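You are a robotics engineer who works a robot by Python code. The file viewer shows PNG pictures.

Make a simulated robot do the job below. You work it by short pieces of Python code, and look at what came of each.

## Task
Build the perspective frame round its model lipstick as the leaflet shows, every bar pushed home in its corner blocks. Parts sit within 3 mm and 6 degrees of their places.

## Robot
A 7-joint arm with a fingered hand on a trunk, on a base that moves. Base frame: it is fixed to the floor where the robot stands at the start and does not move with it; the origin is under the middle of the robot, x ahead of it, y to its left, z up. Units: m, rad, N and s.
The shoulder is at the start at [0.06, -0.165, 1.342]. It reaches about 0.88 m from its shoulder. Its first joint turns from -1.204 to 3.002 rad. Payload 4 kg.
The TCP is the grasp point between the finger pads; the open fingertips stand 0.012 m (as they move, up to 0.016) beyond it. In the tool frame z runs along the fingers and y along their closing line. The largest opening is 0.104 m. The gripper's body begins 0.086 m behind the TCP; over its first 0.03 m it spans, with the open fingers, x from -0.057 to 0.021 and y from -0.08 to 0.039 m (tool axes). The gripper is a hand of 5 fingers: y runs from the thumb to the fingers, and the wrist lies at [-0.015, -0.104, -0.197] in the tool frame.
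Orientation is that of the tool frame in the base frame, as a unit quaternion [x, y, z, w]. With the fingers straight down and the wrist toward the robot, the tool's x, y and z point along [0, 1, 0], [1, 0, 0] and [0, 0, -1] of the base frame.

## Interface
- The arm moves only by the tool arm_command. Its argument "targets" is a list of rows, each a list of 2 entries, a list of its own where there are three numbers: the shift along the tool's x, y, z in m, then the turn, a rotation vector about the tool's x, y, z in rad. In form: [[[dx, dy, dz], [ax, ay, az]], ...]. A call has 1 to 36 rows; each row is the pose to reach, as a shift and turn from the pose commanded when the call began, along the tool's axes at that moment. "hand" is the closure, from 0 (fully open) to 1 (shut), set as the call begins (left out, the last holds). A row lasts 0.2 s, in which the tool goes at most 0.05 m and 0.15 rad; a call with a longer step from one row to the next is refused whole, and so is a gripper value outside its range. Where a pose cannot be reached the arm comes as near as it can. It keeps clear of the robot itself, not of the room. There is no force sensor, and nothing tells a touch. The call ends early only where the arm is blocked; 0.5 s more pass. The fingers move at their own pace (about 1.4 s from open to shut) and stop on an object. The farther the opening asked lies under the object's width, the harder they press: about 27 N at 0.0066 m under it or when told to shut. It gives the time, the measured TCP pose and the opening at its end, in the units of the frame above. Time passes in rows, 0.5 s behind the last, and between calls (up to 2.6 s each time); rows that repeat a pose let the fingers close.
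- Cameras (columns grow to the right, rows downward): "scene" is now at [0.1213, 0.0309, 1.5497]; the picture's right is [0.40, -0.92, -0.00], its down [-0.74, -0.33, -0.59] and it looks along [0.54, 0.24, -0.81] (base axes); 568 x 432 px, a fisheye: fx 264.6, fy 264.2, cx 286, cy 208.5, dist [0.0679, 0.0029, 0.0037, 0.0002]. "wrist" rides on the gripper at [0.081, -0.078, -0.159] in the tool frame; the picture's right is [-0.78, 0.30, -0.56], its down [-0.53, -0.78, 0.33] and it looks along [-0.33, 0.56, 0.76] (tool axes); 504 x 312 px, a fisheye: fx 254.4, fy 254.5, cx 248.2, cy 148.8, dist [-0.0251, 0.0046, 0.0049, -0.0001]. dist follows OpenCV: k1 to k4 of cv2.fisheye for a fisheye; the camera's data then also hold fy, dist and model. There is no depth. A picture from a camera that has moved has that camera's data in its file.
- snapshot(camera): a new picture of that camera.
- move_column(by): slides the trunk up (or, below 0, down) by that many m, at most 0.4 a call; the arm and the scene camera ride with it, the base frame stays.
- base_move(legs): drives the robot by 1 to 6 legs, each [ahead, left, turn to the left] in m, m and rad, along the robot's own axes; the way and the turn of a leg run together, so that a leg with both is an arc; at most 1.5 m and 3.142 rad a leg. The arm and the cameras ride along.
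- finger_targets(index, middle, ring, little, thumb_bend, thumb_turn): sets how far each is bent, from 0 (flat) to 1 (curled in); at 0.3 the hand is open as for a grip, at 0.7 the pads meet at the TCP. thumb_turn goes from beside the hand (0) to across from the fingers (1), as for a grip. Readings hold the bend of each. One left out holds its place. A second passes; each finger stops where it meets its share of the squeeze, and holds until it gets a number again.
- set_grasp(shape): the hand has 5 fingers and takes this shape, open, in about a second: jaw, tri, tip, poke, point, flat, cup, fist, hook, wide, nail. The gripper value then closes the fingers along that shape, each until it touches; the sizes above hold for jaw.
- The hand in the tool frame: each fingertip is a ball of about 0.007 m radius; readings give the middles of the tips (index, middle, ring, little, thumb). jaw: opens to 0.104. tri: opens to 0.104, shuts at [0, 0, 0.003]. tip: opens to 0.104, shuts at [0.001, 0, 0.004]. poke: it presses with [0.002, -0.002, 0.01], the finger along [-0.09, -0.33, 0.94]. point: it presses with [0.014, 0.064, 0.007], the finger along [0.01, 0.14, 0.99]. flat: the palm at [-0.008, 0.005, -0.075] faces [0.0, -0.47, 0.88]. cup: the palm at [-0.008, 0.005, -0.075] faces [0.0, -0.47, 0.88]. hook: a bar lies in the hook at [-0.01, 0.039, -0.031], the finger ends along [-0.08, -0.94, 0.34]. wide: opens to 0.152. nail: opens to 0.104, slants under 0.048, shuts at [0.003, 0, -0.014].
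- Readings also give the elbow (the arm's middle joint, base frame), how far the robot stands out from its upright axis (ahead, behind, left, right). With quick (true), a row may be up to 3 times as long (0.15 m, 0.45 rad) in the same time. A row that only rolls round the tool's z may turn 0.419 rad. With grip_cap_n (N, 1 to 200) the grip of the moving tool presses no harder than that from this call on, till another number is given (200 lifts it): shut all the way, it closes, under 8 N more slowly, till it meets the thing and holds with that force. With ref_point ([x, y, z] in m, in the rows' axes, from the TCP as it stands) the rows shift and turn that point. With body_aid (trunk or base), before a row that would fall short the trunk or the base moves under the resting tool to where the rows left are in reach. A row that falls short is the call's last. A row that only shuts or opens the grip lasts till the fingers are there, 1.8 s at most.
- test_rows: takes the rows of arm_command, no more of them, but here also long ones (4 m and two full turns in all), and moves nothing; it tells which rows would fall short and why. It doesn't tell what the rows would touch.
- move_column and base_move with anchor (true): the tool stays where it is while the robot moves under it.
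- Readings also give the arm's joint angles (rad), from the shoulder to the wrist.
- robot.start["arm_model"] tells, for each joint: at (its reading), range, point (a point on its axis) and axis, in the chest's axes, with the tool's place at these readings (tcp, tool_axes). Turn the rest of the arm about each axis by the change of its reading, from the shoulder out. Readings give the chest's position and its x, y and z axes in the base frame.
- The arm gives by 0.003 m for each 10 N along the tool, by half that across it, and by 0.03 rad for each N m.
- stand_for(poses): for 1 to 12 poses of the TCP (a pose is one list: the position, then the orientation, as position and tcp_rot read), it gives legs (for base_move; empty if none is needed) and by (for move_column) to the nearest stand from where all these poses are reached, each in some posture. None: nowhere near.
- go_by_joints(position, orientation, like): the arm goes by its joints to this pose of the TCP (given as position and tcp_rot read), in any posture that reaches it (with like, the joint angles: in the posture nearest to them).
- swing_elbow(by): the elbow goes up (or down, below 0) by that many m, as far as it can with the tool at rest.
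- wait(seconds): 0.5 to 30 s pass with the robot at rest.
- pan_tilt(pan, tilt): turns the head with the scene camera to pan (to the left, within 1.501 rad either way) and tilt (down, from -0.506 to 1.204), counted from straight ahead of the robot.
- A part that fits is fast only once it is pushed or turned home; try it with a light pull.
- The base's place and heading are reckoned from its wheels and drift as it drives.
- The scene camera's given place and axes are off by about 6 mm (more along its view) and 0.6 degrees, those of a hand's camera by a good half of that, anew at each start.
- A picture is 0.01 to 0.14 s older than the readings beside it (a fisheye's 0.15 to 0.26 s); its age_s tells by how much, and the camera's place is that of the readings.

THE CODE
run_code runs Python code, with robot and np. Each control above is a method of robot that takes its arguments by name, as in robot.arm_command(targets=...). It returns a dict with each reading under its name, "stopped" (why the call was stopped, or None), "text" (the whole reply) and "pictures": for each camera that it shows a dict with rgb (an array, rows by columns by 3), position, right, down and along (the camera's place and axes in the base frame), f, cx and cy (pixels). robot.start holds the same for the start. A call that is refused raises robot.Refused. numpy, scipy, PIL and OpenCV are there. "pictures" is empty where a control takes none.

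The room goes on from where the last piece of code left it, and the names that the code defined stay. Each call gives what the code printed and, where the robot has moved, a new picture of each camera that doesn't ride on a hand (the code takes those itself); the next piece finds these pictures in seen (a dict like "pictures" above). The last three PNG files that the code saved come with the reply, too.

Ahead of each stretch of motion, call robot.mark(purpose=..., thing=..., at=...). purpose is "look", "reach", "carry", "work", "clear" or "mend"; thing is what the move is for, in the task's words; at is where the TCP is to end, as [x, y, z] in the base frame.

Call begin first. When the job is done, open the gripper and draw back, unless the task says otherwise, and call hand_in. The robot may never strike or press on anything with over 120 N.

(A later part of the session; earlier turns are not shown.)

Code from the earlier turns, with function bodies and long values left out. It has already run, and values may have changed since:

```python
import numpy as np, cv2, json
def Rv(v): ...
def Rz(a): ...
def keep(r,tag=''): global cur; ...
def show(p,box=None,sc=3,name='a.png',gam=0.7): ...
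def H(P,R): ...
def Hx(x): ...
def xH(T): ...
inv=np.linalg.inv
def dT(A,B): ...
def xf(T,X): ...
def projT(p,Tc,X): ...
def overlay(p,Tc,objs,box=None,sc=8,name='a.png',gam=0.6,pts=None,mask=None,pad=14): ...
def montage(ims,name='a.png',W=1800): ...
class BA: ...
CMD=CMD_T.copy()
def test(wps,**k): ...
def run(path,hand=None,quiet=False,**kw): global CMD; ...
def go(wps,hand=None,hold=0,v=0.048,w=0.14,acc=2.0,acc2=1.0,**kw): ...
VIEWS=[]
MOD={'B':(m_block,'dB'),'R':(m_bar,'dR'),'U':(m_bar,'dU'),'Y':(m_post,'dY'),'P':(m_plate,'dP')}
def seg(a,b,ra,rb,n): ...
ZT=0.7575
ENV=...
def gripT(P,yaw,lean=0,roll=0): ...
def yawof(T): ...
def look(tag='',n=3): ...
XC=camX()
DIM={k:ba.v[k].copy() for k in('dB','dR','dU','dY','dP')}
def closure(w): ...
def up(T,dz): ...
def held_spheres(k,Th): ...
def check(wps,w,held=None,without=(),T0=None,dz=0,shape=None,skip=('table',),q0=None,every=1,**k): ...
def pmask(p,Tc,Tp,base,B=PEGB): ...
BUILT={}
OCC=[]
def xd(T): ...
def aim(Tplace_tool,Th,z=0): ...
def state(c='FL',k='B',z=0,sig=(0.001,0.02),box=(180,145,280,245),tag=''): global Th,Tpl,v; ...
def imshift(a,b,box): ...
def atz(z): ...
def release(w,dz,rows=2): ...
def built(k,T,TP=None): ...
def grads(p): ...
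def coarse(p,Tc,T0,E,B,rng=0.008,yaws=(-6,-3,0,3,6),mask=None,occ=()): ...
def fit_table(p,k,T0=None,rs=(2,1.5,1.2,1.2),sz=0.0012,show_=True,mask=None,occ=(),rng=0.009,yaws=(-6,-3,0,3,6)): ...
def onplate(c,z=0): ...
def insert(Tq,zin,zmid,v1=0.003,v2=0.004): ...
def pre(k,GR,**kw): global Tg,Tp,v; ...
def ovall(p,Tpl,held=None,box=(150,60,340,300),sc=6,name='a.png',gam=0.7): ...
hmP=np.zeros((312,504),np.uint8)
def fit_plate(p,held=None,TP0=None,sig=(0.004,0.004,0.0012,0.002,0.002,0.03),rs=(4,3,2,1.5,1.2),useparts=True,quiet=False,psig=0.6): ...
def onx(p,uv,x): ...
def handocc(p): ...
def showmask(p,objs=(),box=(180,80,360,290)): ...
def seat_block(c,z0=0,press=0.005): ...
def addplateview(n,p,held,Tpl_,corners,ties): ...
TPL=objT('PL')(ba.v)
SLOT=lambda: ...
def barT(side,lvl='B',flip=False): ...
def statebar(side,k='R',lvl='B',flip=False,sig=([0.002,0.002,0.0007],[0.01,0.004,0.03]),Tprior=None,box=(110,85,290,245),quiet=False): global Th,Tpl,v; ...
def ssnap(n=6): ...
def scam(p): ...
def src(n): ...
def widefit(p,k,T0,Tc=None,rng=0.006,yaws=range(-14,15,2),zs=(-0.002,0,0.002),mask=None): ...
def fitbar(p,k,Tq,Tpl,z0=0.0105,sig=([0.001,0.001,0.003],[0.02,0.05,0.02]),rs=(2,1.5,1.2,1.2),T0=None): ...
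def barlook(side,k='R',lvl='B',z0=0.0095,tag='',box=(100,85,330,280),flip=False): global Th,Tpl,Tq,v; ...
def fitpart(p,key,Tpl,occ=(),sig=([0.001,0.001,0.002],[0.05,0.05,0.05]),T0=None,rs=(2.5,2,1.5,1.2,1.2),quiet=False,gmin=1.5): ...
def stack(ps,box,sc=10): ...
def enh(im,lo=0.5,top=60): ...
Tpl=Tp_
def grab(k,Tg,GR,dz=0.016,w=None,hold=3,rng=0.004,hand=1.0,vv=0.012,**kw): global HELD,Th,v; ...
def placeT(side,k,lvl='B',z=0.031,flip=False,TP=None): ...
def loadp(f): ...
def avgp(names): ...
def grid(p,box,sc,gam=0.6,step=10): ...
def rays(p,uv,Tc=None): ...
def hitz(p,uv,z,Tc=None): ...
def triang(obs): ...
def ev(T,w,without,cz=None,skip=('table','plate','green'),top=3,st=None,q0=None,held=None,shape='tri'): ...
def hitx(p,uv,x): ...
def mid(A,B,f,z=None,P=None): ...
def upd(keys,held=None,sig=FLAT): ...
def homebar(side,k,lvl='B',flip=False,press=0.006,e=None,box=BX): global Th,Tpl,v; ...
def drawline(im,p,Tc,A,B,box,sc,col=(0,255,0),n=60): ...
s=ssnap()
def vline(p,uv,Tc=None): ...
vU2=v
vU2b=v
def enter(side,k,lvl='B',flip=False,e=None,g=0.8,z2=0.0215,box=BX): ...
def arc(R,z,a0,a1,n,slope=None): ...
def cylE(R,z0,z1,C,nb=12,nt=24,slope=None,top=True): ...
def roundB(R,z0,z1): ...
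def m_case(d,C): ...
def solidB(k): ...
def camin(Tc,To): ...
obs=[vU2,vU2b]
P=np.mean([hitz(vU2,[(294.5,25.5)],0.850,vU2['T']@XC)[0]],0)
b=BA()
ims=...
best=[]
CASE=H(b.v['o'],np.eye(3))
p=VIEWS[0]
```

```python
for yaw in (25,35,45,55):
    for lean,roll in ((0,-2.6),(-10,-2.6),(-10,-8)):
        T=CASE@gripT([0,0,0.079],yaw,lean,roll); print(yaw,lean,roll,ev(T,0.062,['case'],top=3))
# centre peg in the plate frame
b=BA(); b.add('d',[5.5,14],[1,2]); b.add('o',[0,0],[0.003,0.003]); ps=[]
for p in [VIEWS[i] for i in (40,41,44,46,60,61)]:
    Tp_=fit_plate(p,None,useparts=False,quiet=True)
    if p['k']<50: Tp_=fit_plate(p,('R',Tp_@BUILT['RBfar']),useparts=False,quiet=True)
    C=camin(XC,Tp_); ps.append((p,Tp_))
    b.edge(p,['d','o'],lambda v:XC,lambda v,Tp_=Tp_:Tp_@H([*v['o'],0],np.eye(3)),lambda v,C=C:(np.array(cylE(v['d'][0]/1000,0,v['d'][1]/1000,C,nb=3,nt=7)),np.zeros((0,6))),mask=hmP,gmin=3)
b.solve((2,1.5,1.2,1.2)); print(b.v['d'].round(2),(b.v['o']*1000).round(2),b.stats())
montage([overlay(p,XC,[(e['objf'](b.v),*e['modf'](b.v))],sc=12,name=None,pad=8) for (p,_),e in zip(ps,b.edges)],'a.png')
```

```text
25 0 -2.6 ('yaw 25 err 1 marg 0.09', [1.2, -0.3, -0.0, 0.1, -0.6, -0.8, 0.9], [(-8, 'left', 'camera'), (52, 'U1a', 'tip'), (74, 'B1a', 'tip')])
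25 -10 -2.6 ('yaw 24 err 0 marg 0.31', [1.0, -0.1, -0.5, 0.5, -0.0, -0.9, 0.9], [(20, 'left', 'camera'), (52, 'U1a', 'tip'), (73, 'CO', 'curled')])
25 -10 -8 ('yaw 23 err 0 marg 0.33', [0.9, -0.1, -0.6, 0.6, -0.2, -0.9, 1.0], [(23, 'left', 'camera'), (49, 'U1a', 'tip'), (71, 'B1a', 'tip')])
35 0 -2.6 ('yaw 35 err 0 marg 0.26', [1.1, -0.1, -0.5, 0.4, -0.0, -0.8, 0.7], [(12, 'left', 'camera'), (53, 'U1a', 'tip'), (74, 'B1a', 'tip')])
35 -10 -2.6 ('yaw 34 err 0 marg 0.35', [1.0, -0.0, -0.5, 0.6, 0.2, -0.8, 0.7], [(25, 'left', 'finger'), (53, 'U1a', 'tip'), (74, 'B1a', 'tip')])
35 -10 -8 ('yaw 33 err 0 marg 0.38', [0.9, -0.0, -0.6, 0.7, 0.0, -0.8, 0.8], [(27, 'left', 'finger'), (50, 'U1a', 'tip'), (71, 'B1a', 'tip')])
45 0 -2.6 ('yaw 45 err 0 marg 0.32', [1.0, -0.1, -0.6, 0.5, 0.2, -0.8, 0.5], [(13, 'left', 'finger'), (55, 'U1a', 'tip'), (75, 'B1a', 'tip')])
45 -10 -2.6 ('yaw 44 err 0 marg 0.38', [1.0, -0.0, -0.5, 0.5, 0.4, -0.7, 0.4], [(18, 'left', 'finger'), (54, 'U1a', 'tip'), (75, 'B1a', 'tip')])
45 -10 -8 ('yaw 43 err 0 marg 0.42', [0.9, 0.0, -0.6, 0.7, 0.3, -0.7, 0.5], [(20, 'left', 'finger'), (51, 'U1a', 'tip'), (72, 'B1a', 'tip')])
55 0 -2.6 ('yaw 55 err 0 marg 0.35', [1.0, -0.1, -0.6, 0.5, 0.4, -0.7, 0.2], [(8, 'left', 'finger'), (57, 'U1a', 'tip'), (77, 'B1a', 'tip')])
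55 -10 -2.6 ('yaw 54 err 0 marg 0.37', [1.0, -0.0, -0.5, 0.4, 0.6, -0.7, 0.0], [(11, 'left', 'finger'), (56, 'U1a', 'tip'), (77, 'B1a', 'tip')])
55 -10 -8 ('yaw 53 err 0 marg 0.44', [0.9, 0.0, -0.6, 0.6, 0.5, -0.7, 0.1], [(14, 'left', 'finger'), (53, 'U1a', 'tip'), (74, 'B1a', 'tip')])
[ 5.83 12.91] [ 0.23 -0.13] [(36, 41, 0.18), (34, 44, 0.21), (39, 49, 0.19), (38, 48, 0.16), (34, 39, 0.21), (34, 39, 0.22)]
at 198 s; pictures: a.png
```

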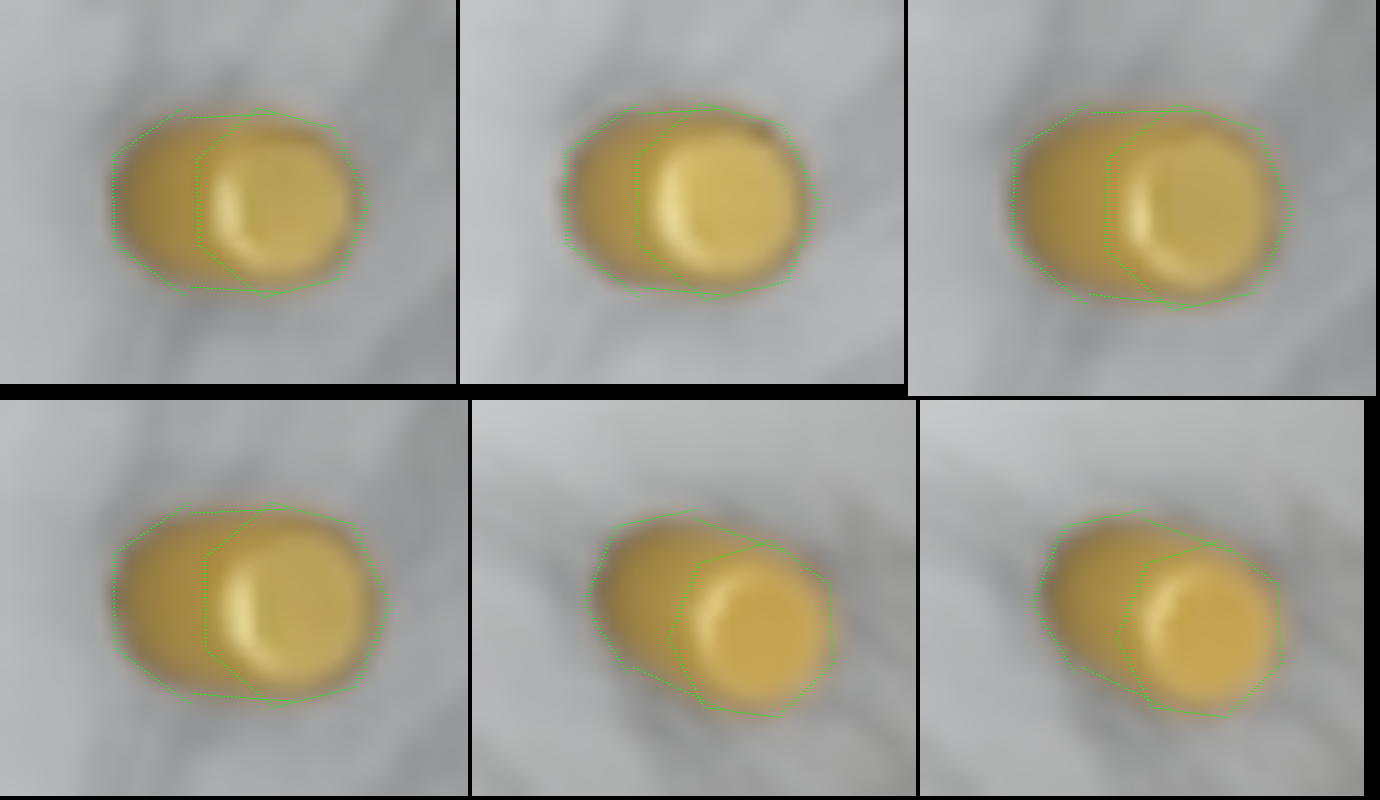

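```python
GR=gripT([0,0,0.079],35,-8,-2.6); Tg=CASE@GR; Tpre=up(Tg,0.032)
T0=up(CMD,0.006)
wps=[(up(T0,0.04),0.03),mid(T0,Tg,0.08,P=[0.925,-0.025,0.92]),mid(T0,Tg,0.42,P=[0.79,0.12,0.935]),mid(T0,Tg,0.85,P=[0.72,0.42,0.925]),mid(T0,Tg,1,P=Tpre[:3,3]+[-0.01,-0.05,0.04]),(up(Tpre,0.02),0.03),(Tpre,0.02)]
check(wps[:2],0.03,T0=T0); check(wps,0.062,T0=T0); test(wps)
```

```text
0:6 UBrighta/tip | 1:9 UBrighta/tip | 2:13 PF/finger | 3:25 PF/finger | 4:46 PF/finger | 5:60 PF/finger | 6:64 PF/finger | joint margin 0.52 [ 0.13  1.43 -0.39  1.46  0.77 -1.49  2.16]
0:10 BNRa/curled | 1:10 PF/finger | 2:9 PF/finger | 3:29 PF/finger | 4:62 PF/finger | 5:64 green/curled | 6:53 green/tip | 7:38 green/tip | 8:47 green/curled | 9:48 green/tip | 10:66 green/curled | 11:79 CO/tip | 12:85 CO/tip | 13:91 CO/tip | 14:95 CO/finger | 15:99 CO/finger | 16:99 CO/finger | 17:94 CO/finger | 18:87 CO/finger | 19:80 CO/finger | 20:63 case/tip | 21:50 case/tip | 22:38 case/tip | 23:26 case/tip | 24:18 case/tip | 25:16 case/tip | joint margin 0.35 [ 1.06  0.06 -0.94  0.67  0.42 -0.89  0.85]
26 rows: ok
at 198 s; pictures: scene
```

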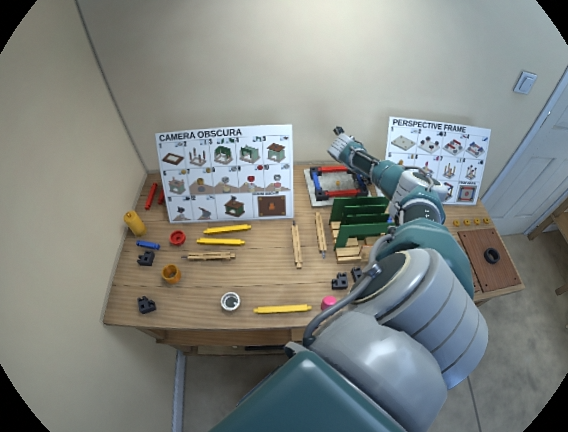

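```python
def fit_case(p,T0,sig=([0.004,0.004,0.001],[0.002,0.002]),rs=(4,3,2,1.5,1.2,1.2),k='C',occ=(),gmin=1.5):
    """T0 and the result are in the tool frame"""
    b=BA(); b.add('o',np.zeros(6),np.r_[sig[0],sig[1],0]); C=camin(XC,T0)
    f=lambda v:H(T0[:3,3]+T0[:3,:3]@v['o'][:3],T0[:3,:3]@Rv(v['o'][3:]))
    b.edge(p,['o'],lambda v:XC,f,lambda v:m_case(DIM['dC'],C),mask=hmP,gmin=gmin,occ=lambda v:occ); b.solve(rs); T=f(b.v)
    print('case moved',xd(inv(T0)@T),'sd',(b.sd('o')[:3]*1000).round(2),np.degrees(b.sd('o')[3:5]).round(2),b.stats()); return T
def ovcase(p,T,name='a.png',sc=6,box=None): return overlay(p,XC,[(T,*m_case(DIM['dC'],camin(XC,T)))],sc=sc,name=name,pad=25,mask=hmP,box=box,gam=0.8)
W1=up(T0,0.04); W1[1,3]+=0.005; wps[0]=(W1,0.03)
robot.mark(purpose='clear',thing='right blue bar',at=W1[:3,3].tolist())
release(0.028,0.006)
robot.mark(purpose='reach',thing='lipstick case',at=Tg[:3,3].tolist())
go(wps,hand=closure(0.062),hold=1)
v=look('pre case',n=5); Tp=fit_case(v,inv(v['T'])@CASE); Tg=CMD@Tp@GR; print(dT(Tg,CMD).round(1)); ovcase(v,Tp); show(v,name='b.png',sc=3); vC1=v
```

```text
t 199.4 P [0.9649, -0.0605, 0.8009] yaw -80.7 z [ 0.16  -0.003 -0.987] w 0.0248 q [0.428, 1.087, -0.578, 0.906, 0.557, -1.335, 2.08] elb [0.6154, -0.0573, 1.1064] chest z 1.2508  
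   meas-cmd mm [-1.7  1.1 -0.5] deg [-0.32  0.35  0.23]
t 205.2 P [0.7446, 0.6996, 0.8692] yaw 34.6 z [-0.045  0.138 -0.989] w 0.0644 q [1.049, 0.07, -0.927, 0.71, 0.4, -0.913, 0.857] elb [0.5655, 0.3014, 1.0903] chest z 1.2506  
   meas-cmd mm [-2.   0.4 -0.4] deg [-0.1   0.13  0.01]
case moved [-2.25  1.74  1.25  0.    0.02 -0.  ] sd [0.23 0.15 0.43] [0.09 0.09] [(169, 178, 0.36)]
[  0.4   0.5 -29.7   0.1  -0.2  -0. ]
at 205 s; pictures: scene, a.png, b.png
```

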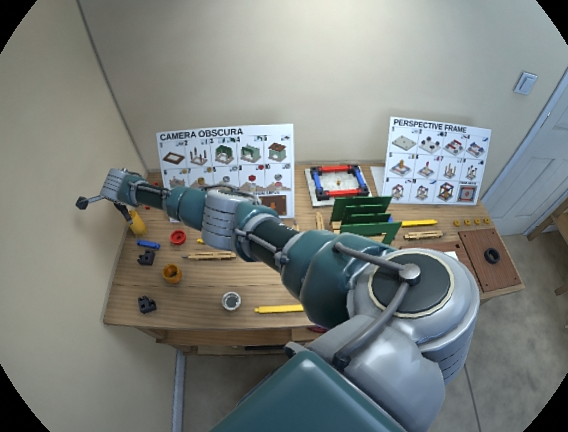

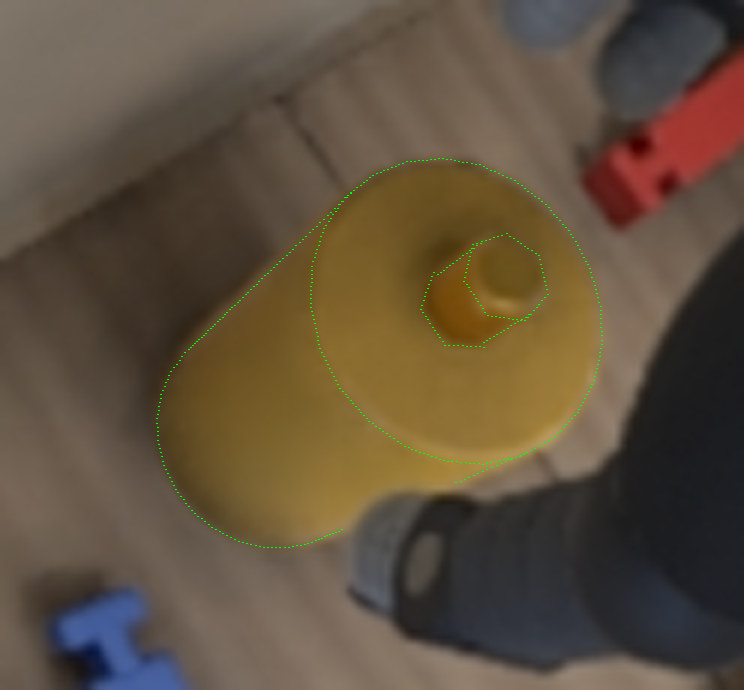

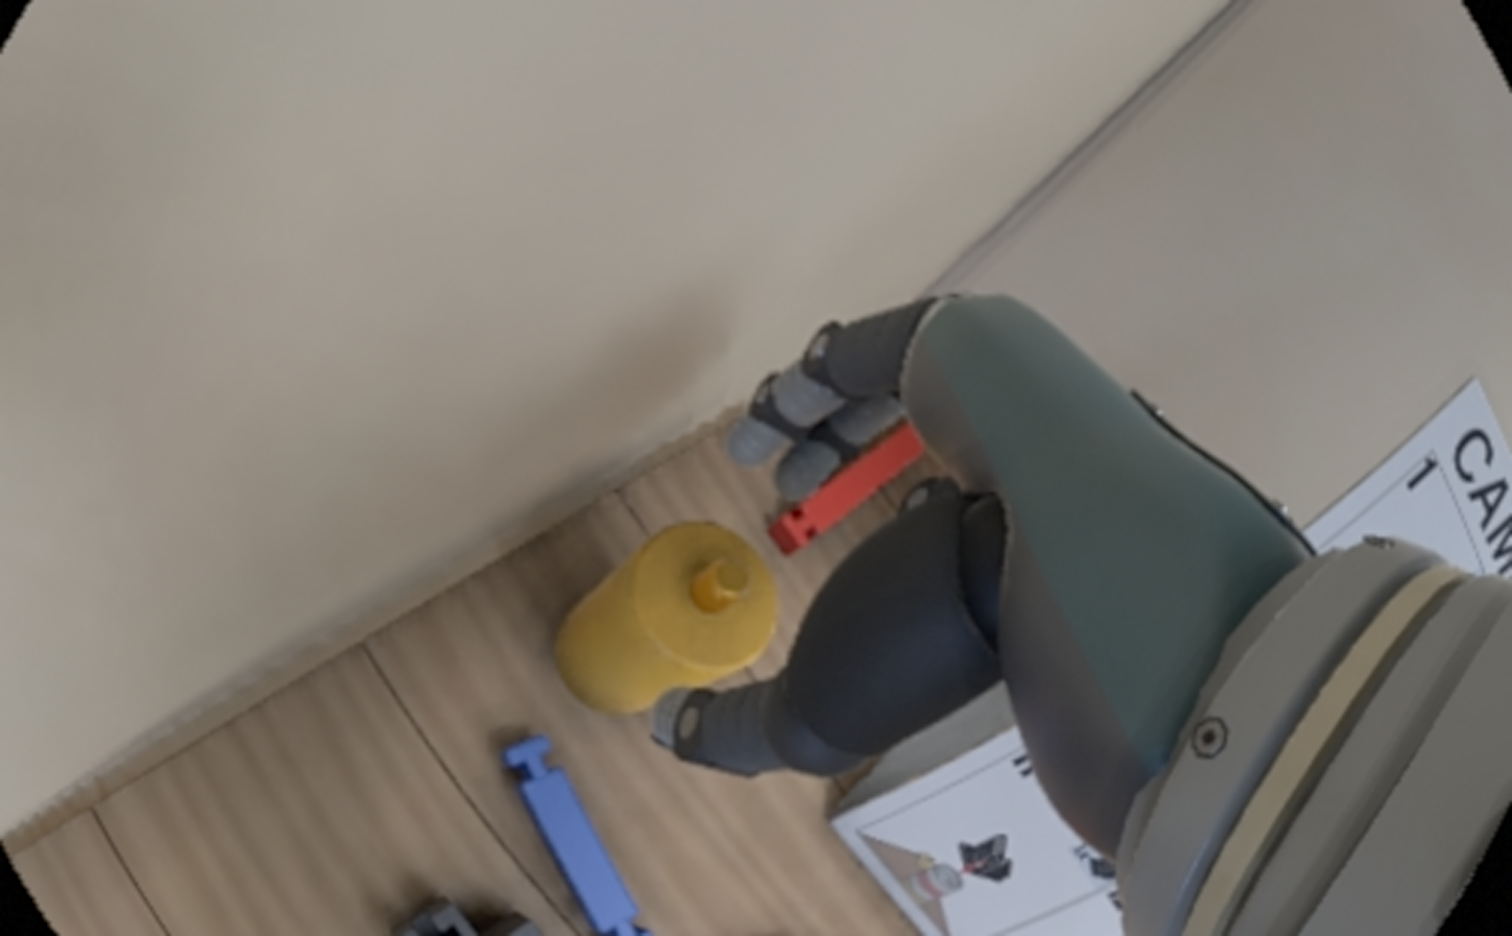

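```python
Tg=up(Tg,-0.001)
go([(up(Tg,0.016),0.012),(Tg,0.012)],acc=1,acc2=1)
run([CMD]*3,hand=closure(0.037)); print(cur['fingertips'])
v=look('grip case',n=6); vC2=v; Th=fit_case(v,inv(GR),sig=([0.003,0.003,0.001],[0.02,0.02])); ovcase(v,Th); HELD='C'
```

```text
t 207.1 P [0.7467, 0.7009, 0.8373] yaw 34.6 z [-0.044  0.14  -0.989] w 0.0644 q [1.038, 0.026, -0.927, 0.585, 0.387, -0.812, 0.841] elb [0.5537, 0.3094, 1.0903] chest z 1.2506  
   meas-cmd mm [-0.3  1.2 -1.5] deg [-0.09  0.23  0.01]
t 208.8 P [0.7463, 0.7008, 0.8374] yaw 34.6 z [-0.044  0.14  -0.989] w 0.0378 q [1.037, 0.028, -0.927, 0.588, 0.387, -0.813, 0.841] elb [0.5532, 0.3089, 1.0878] chest z 1.2506  
   meas-cmd mm [-0.7  1.1 -1.4] deg [-0.09  0.23  0.01]
[[0.0091, 0.0244, 0.0041], [-0.0082, 0.0252, 0.004], [-0.024, -0.007, -0.063], [-0.0359, -0.007, -0.0677], [0.0003, -0.0299, 0.0027]]
case moved [ 0.09  1.59 -1.43  1.36  0.75 -0.  ] sd [0.24 0.23 0.41] [0.15 0.13] [(157, 170, 0.41)]
at 209 s; pictures: scene, a.png
```

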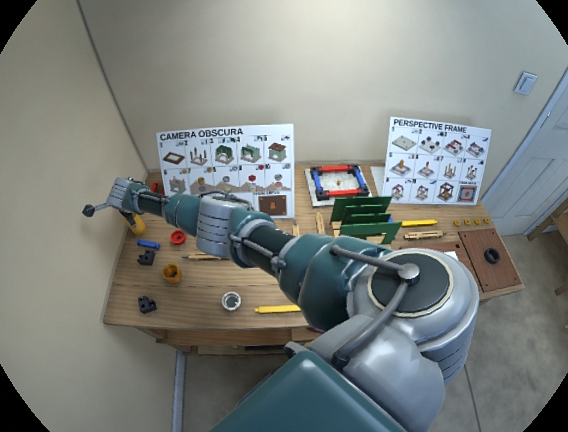

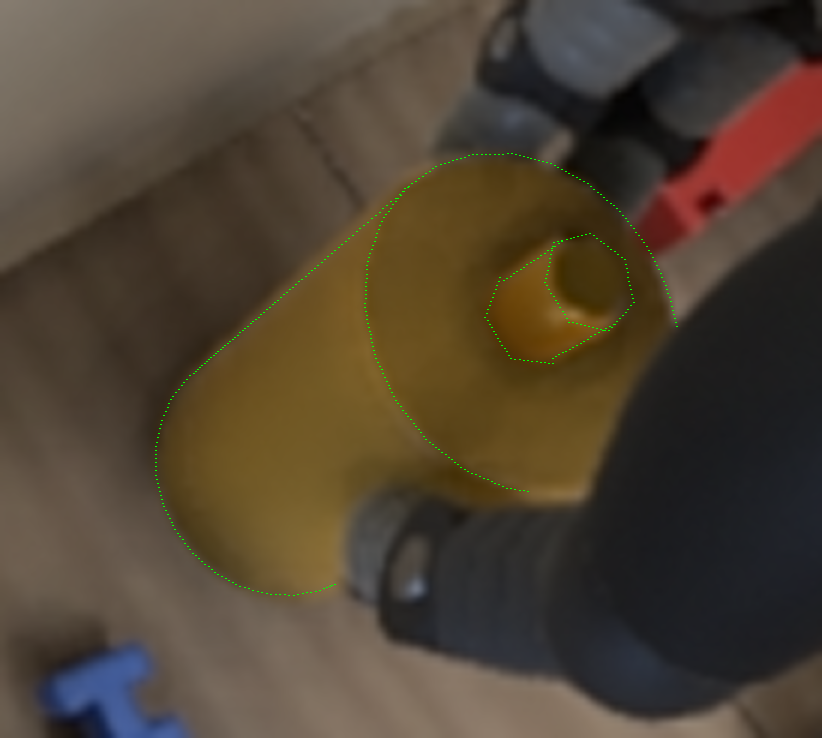

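```python
_hs=held_spheres if '_hs' not in globals() else _hs
def held_spheres(k,Th):
    if k[0]=='C': X=seg((0,0,0.012),(0,0,0.07),0.026,0.026,6); return np.c_[xf(Th,X[:,:3]),X[:,3]]
    return _hs(k,Th)
def roundaim(Tplace,Th,z,yaw=None,base=None):
    """tool pose that puts a round part's axis on Tplace's z axis; keeps the tool's yaw, or takes the one given"""
    T=Tplace@H([0,0,z],np.eye(3))@inv(Th); want=yawof(CMD) if yaw is None else yaw
    for i in range(3): Tplace=Tplace@H([0,0,0],Rz(want-yawof(T))); T=Tplace@H([0,0,z],np.eye(3))@inv(Th)
    return T
ENVC=ENV.pop('case')
Thov=roundaim(TPL,Th,0.024,yaw=15); print(xd(Thov))
wps=[(up(CMD,0.03),0.03),mid(CMD,Thov,0.0,P=[0.735,0.63,0.895]),mid(CMD,Thov,0.3,P=[0.72,0.40,0.93]),mid(CMD,Thov,0.8,P=[0.77,0.16,0.975]),mid(CMD,Thov,1,P=[0.895,0.06,0.965]),up(Thov,0.04),(Thov,0.02)]
check(wps,0.04,held=('C',Th)); test(wps)
```

```text
[ 957.64   18.33  880.49 -107.04 -139.85   -9.01]
0:22 U1a/held | 1:22 U1a/held | 2:28 U1a/held | 3:38 U1a/held | 4:33 redcup/held | 5:37 redcup/held | 6:49 redcup/held | 7:54 Y2a/held | 8:62 Y2a/held | 9:71 Y2a/held | 10:82 Y1a/held | 11:87 CO/held | 12:86 CO/held | 13:79 CO/held | 14:44 green/held | 15:30 green/held | 16:51 green/held | 17:56 RBneara/held | 18:44 RBneara/held | 19:37 RBneara/held | 20:24 plate/held | 21:14 plate/held | 22:12 plate/held | joint margin 0.28 [-0.87  1.94 -0.29  1.26  1.02  0.19  1.46]
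23 rows: ok
at 209 s; pictures: scene
```

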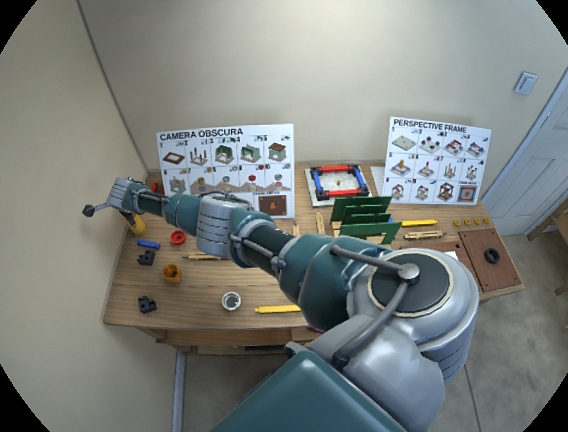

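```python
wps=[(up(CMD,0.03),0.03),mid(CMD,Thov,0.0,P=[0.74,0.63,0.89]),mid(CMD,Thov,0.3,P=[0.745,0.40,0.905]),mid(CMD,Thov,0.8,P=[0.80,0.165,0.92]),mid(CMD,Thov,1,P=[0.895,0.07,0.92]),up(Thov,0.028),(Thov,0.02)]
check(wps,0.04,held=('C',Th))
def plate_only(p,objs=(),TP0=None,quiet=False):
    global OCC
    return fit_plate(p,None,TP0=TP0,quiet=quiet)
print(OCC if 'OCC' in globals() else None); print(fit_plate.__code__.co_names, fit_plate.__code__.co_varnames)
import dis; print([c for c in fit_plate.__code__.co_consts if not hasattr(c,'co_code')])
```

```text
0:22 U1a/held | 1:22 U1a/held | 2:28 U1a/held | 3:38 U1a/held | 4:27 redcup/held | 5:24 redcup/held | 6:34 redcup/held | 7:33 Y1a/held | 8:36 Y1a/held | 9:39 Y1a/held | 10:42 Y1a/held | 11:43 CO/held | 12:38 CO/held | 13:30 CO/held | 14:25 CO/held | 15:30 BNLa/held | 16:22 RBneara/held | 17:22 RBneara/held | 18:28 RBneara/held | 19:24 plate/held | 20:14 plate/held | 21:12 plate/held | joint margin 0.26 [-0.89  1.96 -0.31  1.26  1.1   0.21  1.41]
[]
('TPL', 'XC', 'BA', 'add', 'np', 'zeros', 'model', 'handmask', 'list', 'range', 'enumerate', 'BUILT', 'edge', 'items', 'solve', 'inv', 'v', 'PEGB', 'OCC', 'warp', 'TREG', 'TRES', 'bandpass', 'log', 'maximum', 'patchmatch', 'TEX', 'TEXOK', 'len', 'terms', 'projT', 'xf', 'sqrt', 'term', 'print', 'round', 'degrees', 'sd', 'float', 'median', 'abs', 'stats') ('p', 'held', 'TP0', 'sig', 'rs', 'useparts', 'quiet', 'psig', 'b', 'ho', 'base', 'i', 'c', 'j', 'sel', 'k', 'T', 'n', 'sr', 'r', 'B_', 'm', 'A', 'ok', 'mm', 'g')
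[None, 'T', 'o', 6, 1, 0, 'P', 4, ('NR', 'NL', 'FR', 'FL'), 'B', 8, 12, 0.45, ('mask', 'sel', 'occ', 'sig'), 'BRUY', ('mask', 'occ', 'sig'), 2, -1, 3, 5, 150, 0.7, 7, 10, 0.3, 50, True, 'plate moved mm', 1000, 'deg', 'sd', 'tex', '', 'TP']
at 209 s; pictures: none, as the robot has not moved
```

```python
MOD['C']=(lambda d:(np.zeros((0,2,3)),solidB('C')),'dC')
robot.mark(purpose='carry',thing='lipstick case to the centre peg',at=up(Thov,-0.024)[:3,3].tolist())
if test(wps): go(wps,hold=1)
def statecase(sig=([0.003,0.003,0.001],[0.03,0.03]),rs=(3,2,1.5,1.2,1.2)):
    global v,Th,Tpl
    v=look('case',n=6); Th=fit_case(v,Th,sig=sig,rs=rs); Tpl=fit_plate(v,('C',Th)); D=inv(Tpl)@Th
    print('>> case foot',(D[:3,3]*1000).round(2),'axis deg',np.degrees(D[:2,2]).round(2)); ovcase(v,Th,sc=7); return D
D=statecase(); print(cur['fingertips']); show(v,name='b.png',sc=3)
```

```text
22 rows: ok
t 214.6 P [0.956, 0.0177, 0.8819] yaw 14.9 z [ 0.01   0.115 -0.993] w 0.0386 q [-0.068, 1.59, -0.543, 1.279, 1.728, -0.298, 0.248] elb [0.5981, -0.1359, 1.2446] chest z 1.2498  
   meas-cmd mm [-1.6 -0.6  1.4] deg [-0.25  0.06 -0.07]
case moved [-1.85  2.38 -0.27  1.88  0.7   0.  ] sd [0.19 0.14 0.33] [0.1 0.1] [(164, 172, 0.25)]
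plate moved mm [-0.1  1.9  0.2] deg [ 0.01 -0.    0.11] sd [0.06 0.04 0.14] tex 205 0.1 [(263, 263, 0.13), (174, 181, 0.2), None, (222, 225, 0.18), (183, 201, 0.3), (94, 94, 0.46), (255, 256, 0.21), (159, 162, 0.41), (52, 52, 0.58)]
>> case foot [-2.81  0.1  24.  ] axis deg [-0.16 -1.75]
[[0.0078, 0.0256, 0.0046], [-0.0082, 0.0252, 0.004], [-0.0254, -0.0037, -0.0644], [-0.0369, -0.0063, -0.0704], [0.0003, -0.0299, 0.0027]]
at 215 s; pictures: scene, a.png, b.png
```

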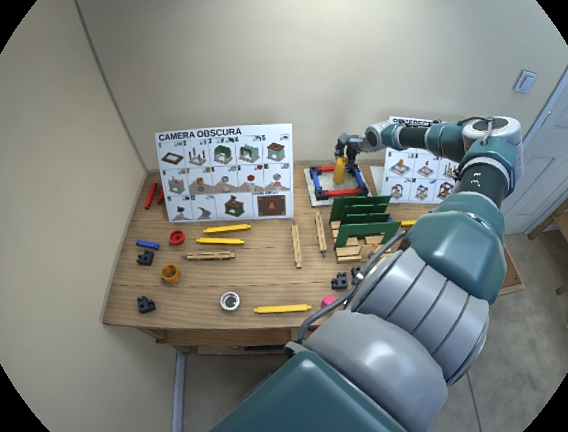

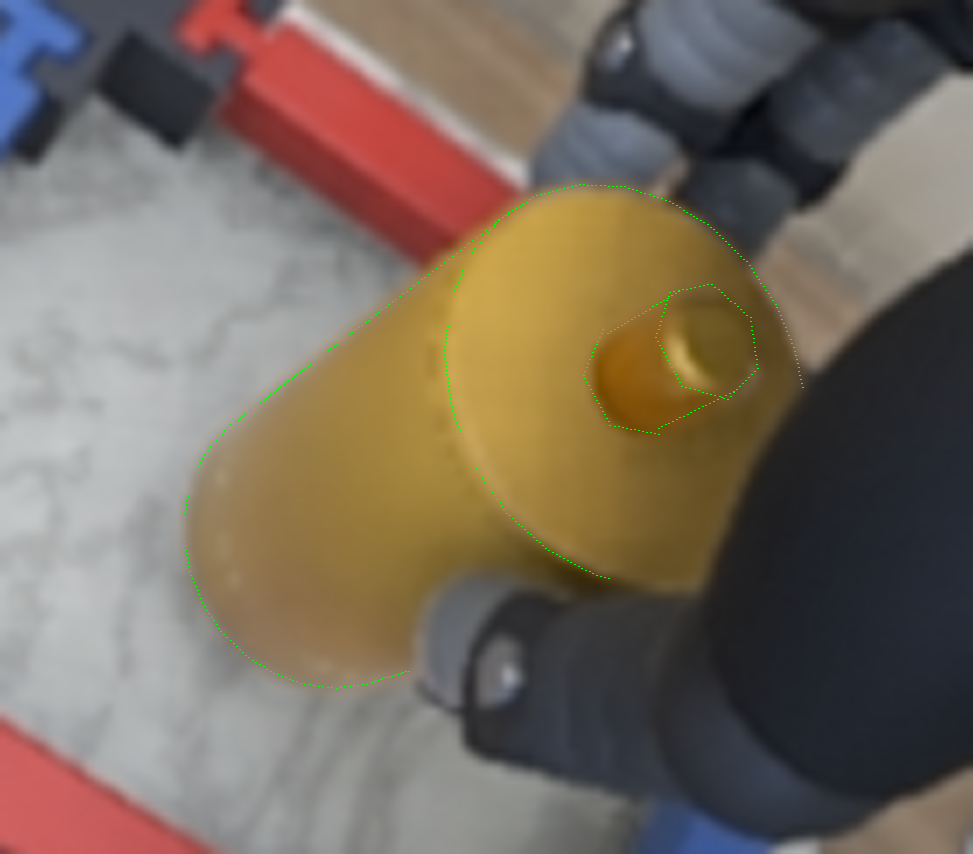

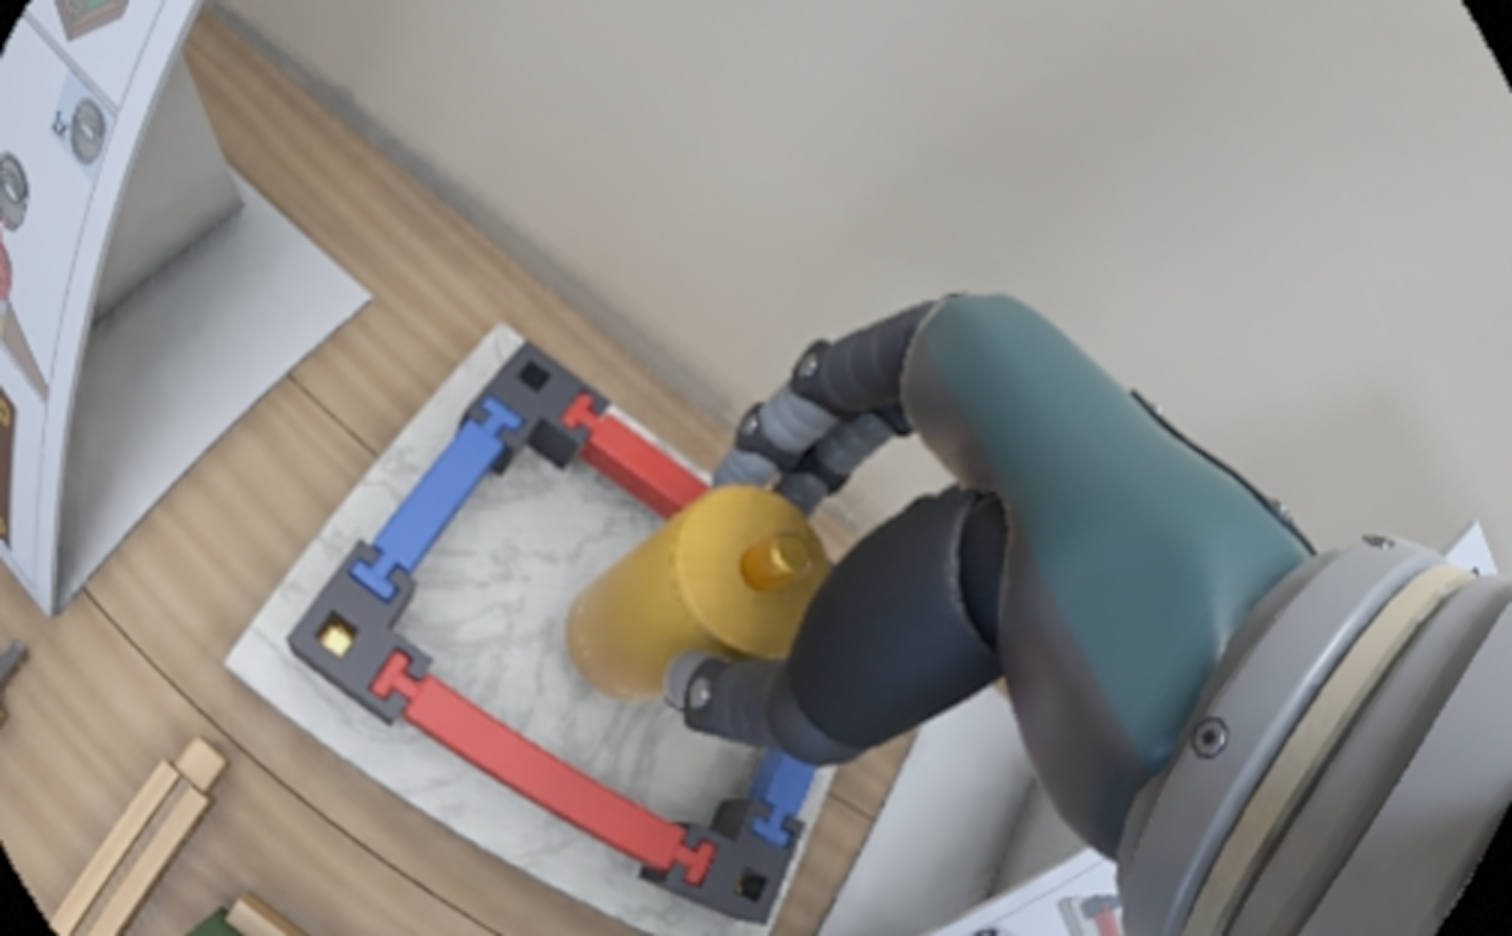

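```python
vC3=v
b=BA(); b.add('d',DIM['dC'],[1,2,1,2]); b.add('o',CASE[:3,3],[0.01,0.01,0.0005])
for i,p in enumerate((vU2,vU2b,vC1)):
    b.add('c%d'%i,np.zeros(6),[0.001]*3+[0.001]*3)
    if i==2: b.v['c2']=xH(inv(p['T'])@CASE@inv(Tp))
    camf=lambda v,p=p,i=i:p['T']@Hx(v['c%d'%i])@XC
    b.edge(p,['d','o','c%d'%i],camf,lambda v:H(v['o'],np.eye(3)),lambda v,p=p:m_case(v['d'],camin(p['T']@XC,CASE)),mask=hmP,gmin=1.5)
b.add('h',np.zeros(6),[0.003,0.003,0.003,0.05,0.05,0]); f=lambda v:Th@Hx(v['h'])
b.edge(vC3,['d','h'],lambda v:XC,f,lambda v:m_case(v['d'],camin(XC,Th)),mask=hmP,gmin=1.5)
b.solve((2,1.5,1.2,1.2,1.2)); print(b.v['d'].round(2),b.sd('d').round(2),b.v['o'].round(4),b.stats(),xd(Hx(b.v['h'])),(b.sd('h')*1000).round(2))
D=inv(Tpl)@f(b.v); print((D[:3,3]*1000).round(2),np.degrees(D[:2,2]).round(2))
s=ssnap(); show(s,(300,130,380,210),12,'b.png',0.8)
```

```text
[22.35 87.68  5.51 14.33] [0.1  0.29 0.07 0.18] [0.7459 0.6997 0.7588] [(143, 147, 0.25), (139, 141, 0.25), (169, 176, 0.36), (163, 171, 0.21)] [ 0.71 -0.12 -1.13 -0.01  0.22  0.  ] [0.42 0.14 0.84 1.68 2.24 0.  ]
[-2.23 -0.3  22.86] [ 0.05 -1.84]
at 215 s; pictures: b.png
```

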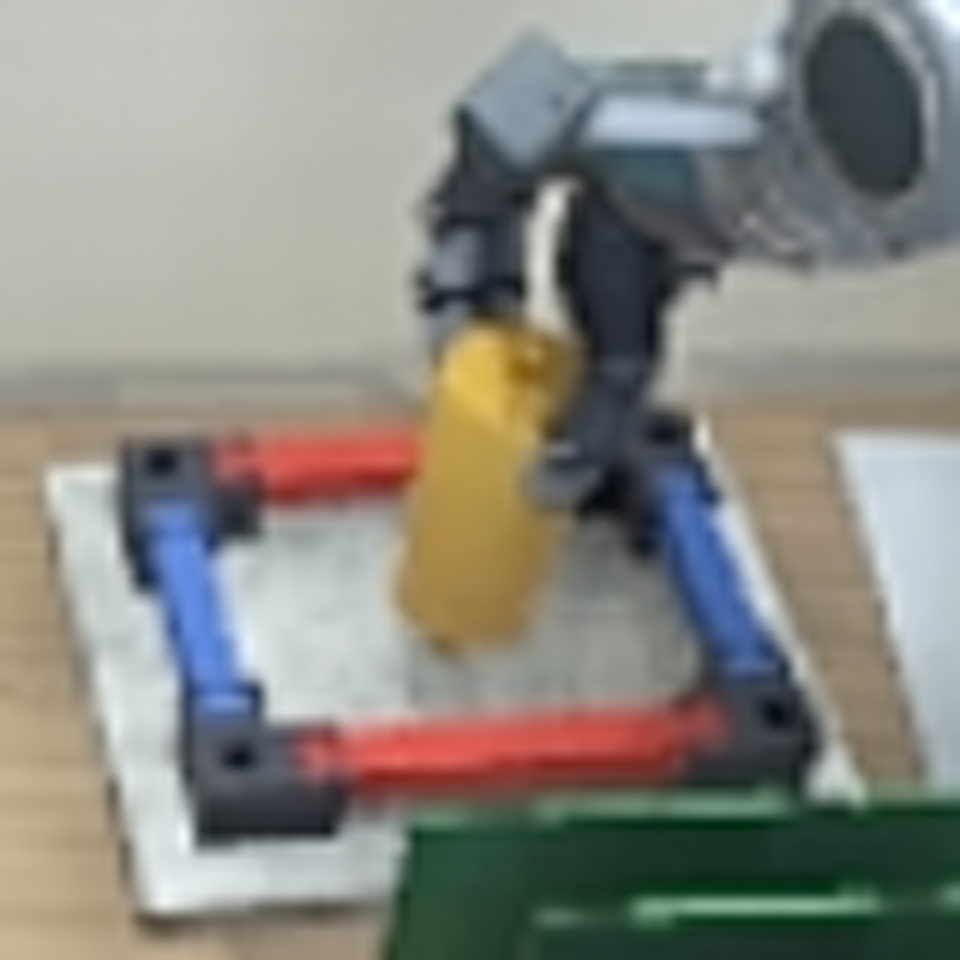

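```python
DIM['dC']=np.array([22.22,87.8,5.5,14.3]); Th=Th@Hx(0.55*b.v['h'])
PEG=H([0.0001,-0.0001,0],np.eye(3))
go([roundaim(CMD@Tpl@PEG,Th,0.0165)],v=0.004,w=0.02,acc=0.5,acc2=0.5,hold=1)
D=statecase(sig=([0.002,0.002,0.0005],[0.02,0.02]))
```

```text
t 215.6 P [0.959, 0.0219, 0.8745] yaw 15.0 z [ 0.011  0.087 -0.996] w 0.0386 q [-0.035, 1.543, -0.52, 1.271, 1.566, -0.351, 0.337] elb [0.5961, -0.1342, 1.2297] chest z 1.2498  
   meas-cmd mm [-0.9  0.6  0.9] deg [-0.09  0.21 -0.03]
case moved [ 0.05 -0.01 -0.25  0.04  0.12 -0.  ] sd [0.19 0.14 0.28] [0.1 0.1] [(164, 172, 0.24)]
plate moved mm [ 0.5  1.  -0.6] deg [ 0.04  0.11 -0.03] sd [0.06 0.04 0.14] tex 198 0.11 [(262, 262, 0.18), (173, 177, 0.18), None, (222, 225, 0.19), (172, 188, 0.27), (92, 94, 0.44), (261, 262, 0.23), (164, 165, 0.45), (57, 57, 0.33)]
>> case foot [ 0.14  2.91 17.22] axis deg [ 0.16 -0.29]
at 216 s; pictures: scene, a.png
```

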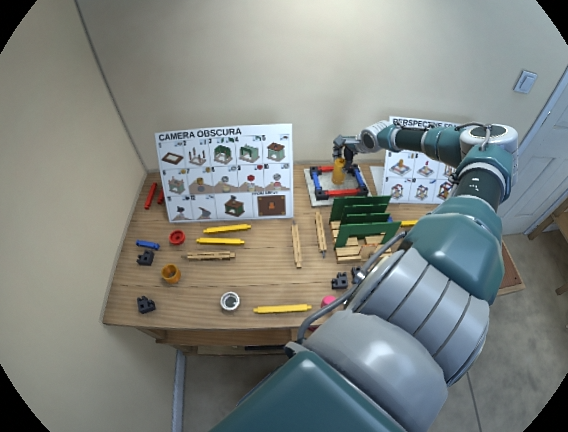

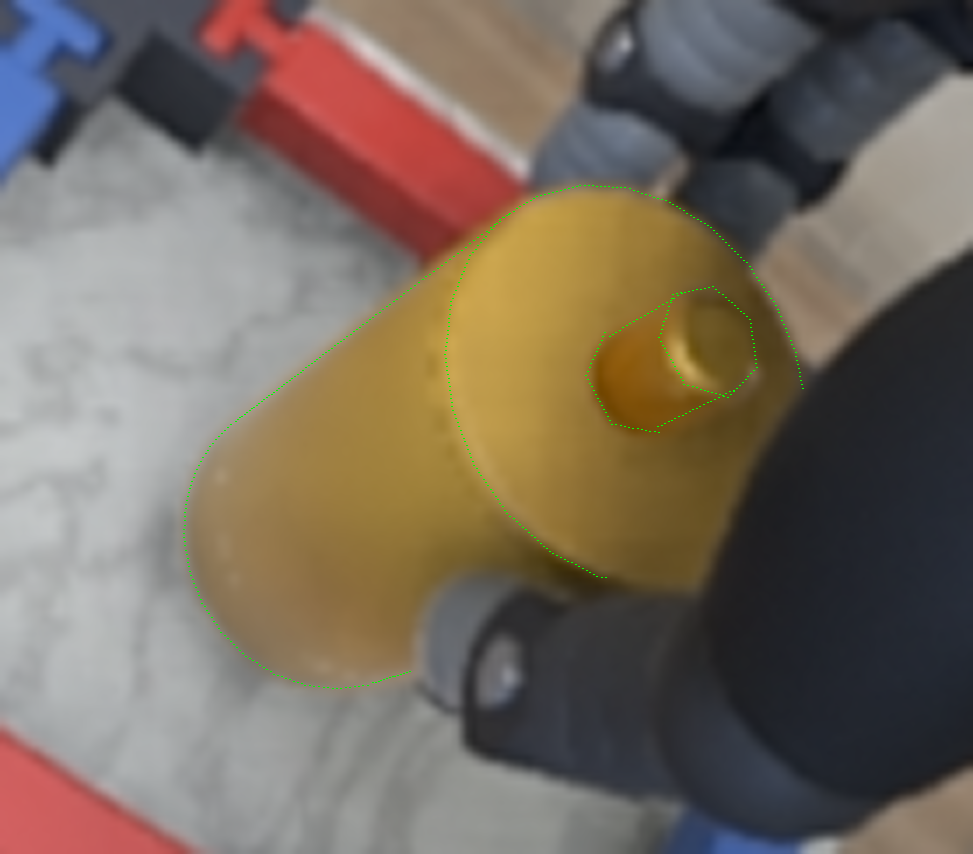

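```python
go([roundaim(CMD@Tpl@PEG,Th,0.0152)],v=0.003,w=0.02,acc=0.5,acc2=0.5,hold=1)
D=statecase(sig=([0.001,0.001,0.0003],[0.01,0.01]))
```

```text
t 216.5 P [0.9577, 0.019, 0.8725] yaw 15.1 z [ 0.022  0.081 -0.996] w 0.0386 q [-0.044, 1.55, -0.529, 1.276, 1.548, -0.333, 0.358] elb [0.598, -0.1374, 1.2297] chest z 1.2498  
   meas-cmd mm [-2.3  0.3  0.9] deg [-0.16 -0.21  0.11]
case moved [-0.17 -0.17  0.02 -0.09  0.09 -0.  ] sd [0.18 0.15 0.23] [0.11 0.1 ] [(165, 172, 0.26)]
plate moved mm [-0.3 -1.2  0.1] deg [ 0.03 -0.05  0.12] sd [0.06 0.04 0.13] tex 194 0.1 [(264, 264, 0.14), (175, 178, 0.22), None, (222, 227, 0.17), (176, 191, 0.26), (95, 97, 0.39), (264, 266, 0.21), (167, 168, 0.35), (57, 57, 0.36)]
>> case foot [-0.25  0.9  14.59] axis deg [-0.03  0.17]
at 217 s; pictures: scene, a.png
```

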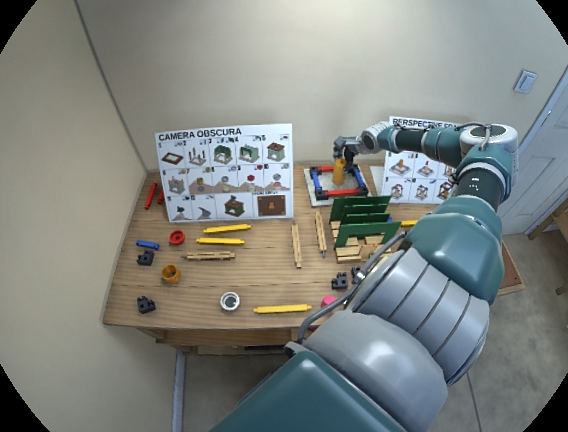

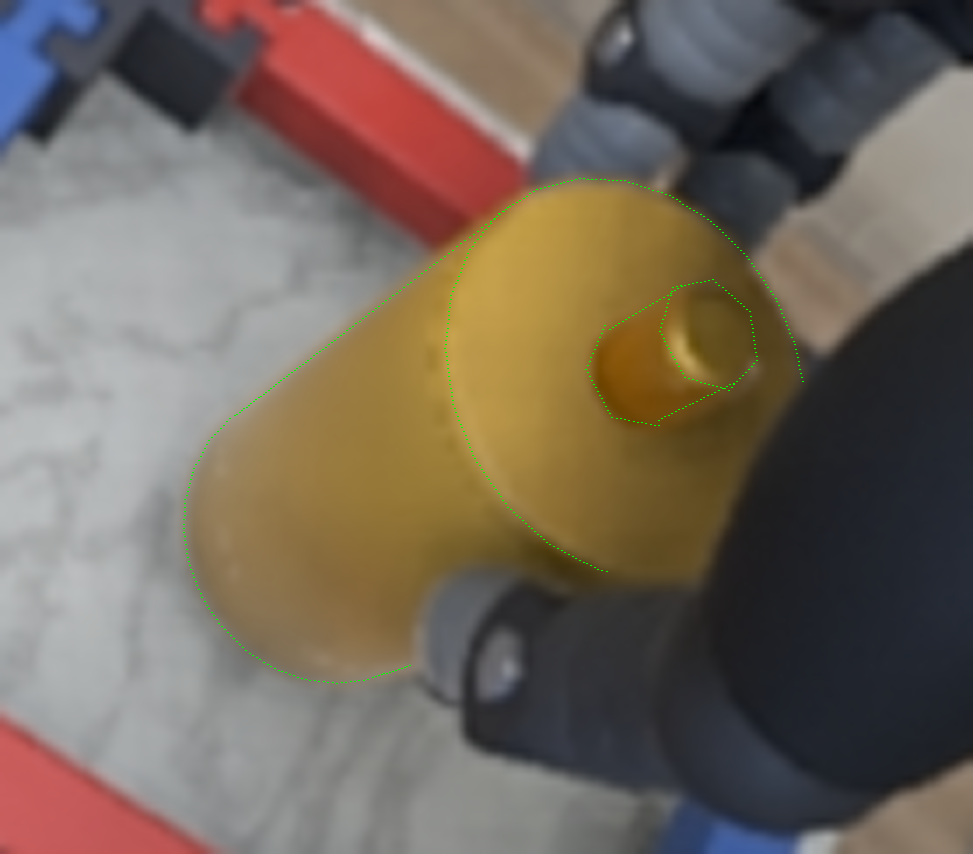

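```python
robot.mark(purpose='work',thing='press the case onto the centre peg',at=roundaim(CMD@Tpl,Th,0)[:3,3].tolist())
Pq=CMD@Tpl@PEG
go([(roundaim(Pq,Th,0.0138),0.002),(roundaim(Pq,Th,0.008),0.003)],w=0.02,acc=0.5,acc2=0.5,hold=1)
D=statecase(sig=([0.002,0.002,0.001],[0.03,0.03]))
```

```text
t 218.0 P [0.9586, 0.0176, 0.8662] yaw 15.1 z [ 0.016  0.086 -0.996] w 0.0387 q [-0.037, 1.524, -0.524, 1.253, 1.562, -0.342, 0.319] elb [0.5967, -0.1365, 1.2249] chest z 1.2498  
   meas-cmd mm [-1.9  0.1  1.2] deg [-0.04  0.1   0.12]
case moved [-0.33  1.57 -0.14  1.01  0.37 -0.  ] sd [0.19 0.13 0.33] [0.1 0.1] [(162, 172, 0.19)]
plate moved mm [0.1 0.2 0.1] deg [ 0.16 -0.02  0.04] sd [0.06 0.04 0.13] tex 190 0.1 [(273, 273, 0.19), (182, 185, 0.25), None, (236, 240, 0.19), (176, 193, 0.33), (102, 103, 0.39), (275, 277, 0.24), (172, 173, 0.47), (54, 55, 0.4)]
>> case foot [-0.2   0.09  7.5 ] axis deg [ 0.05 -0.98]
at 218 s; pictures: scene, a.png
```

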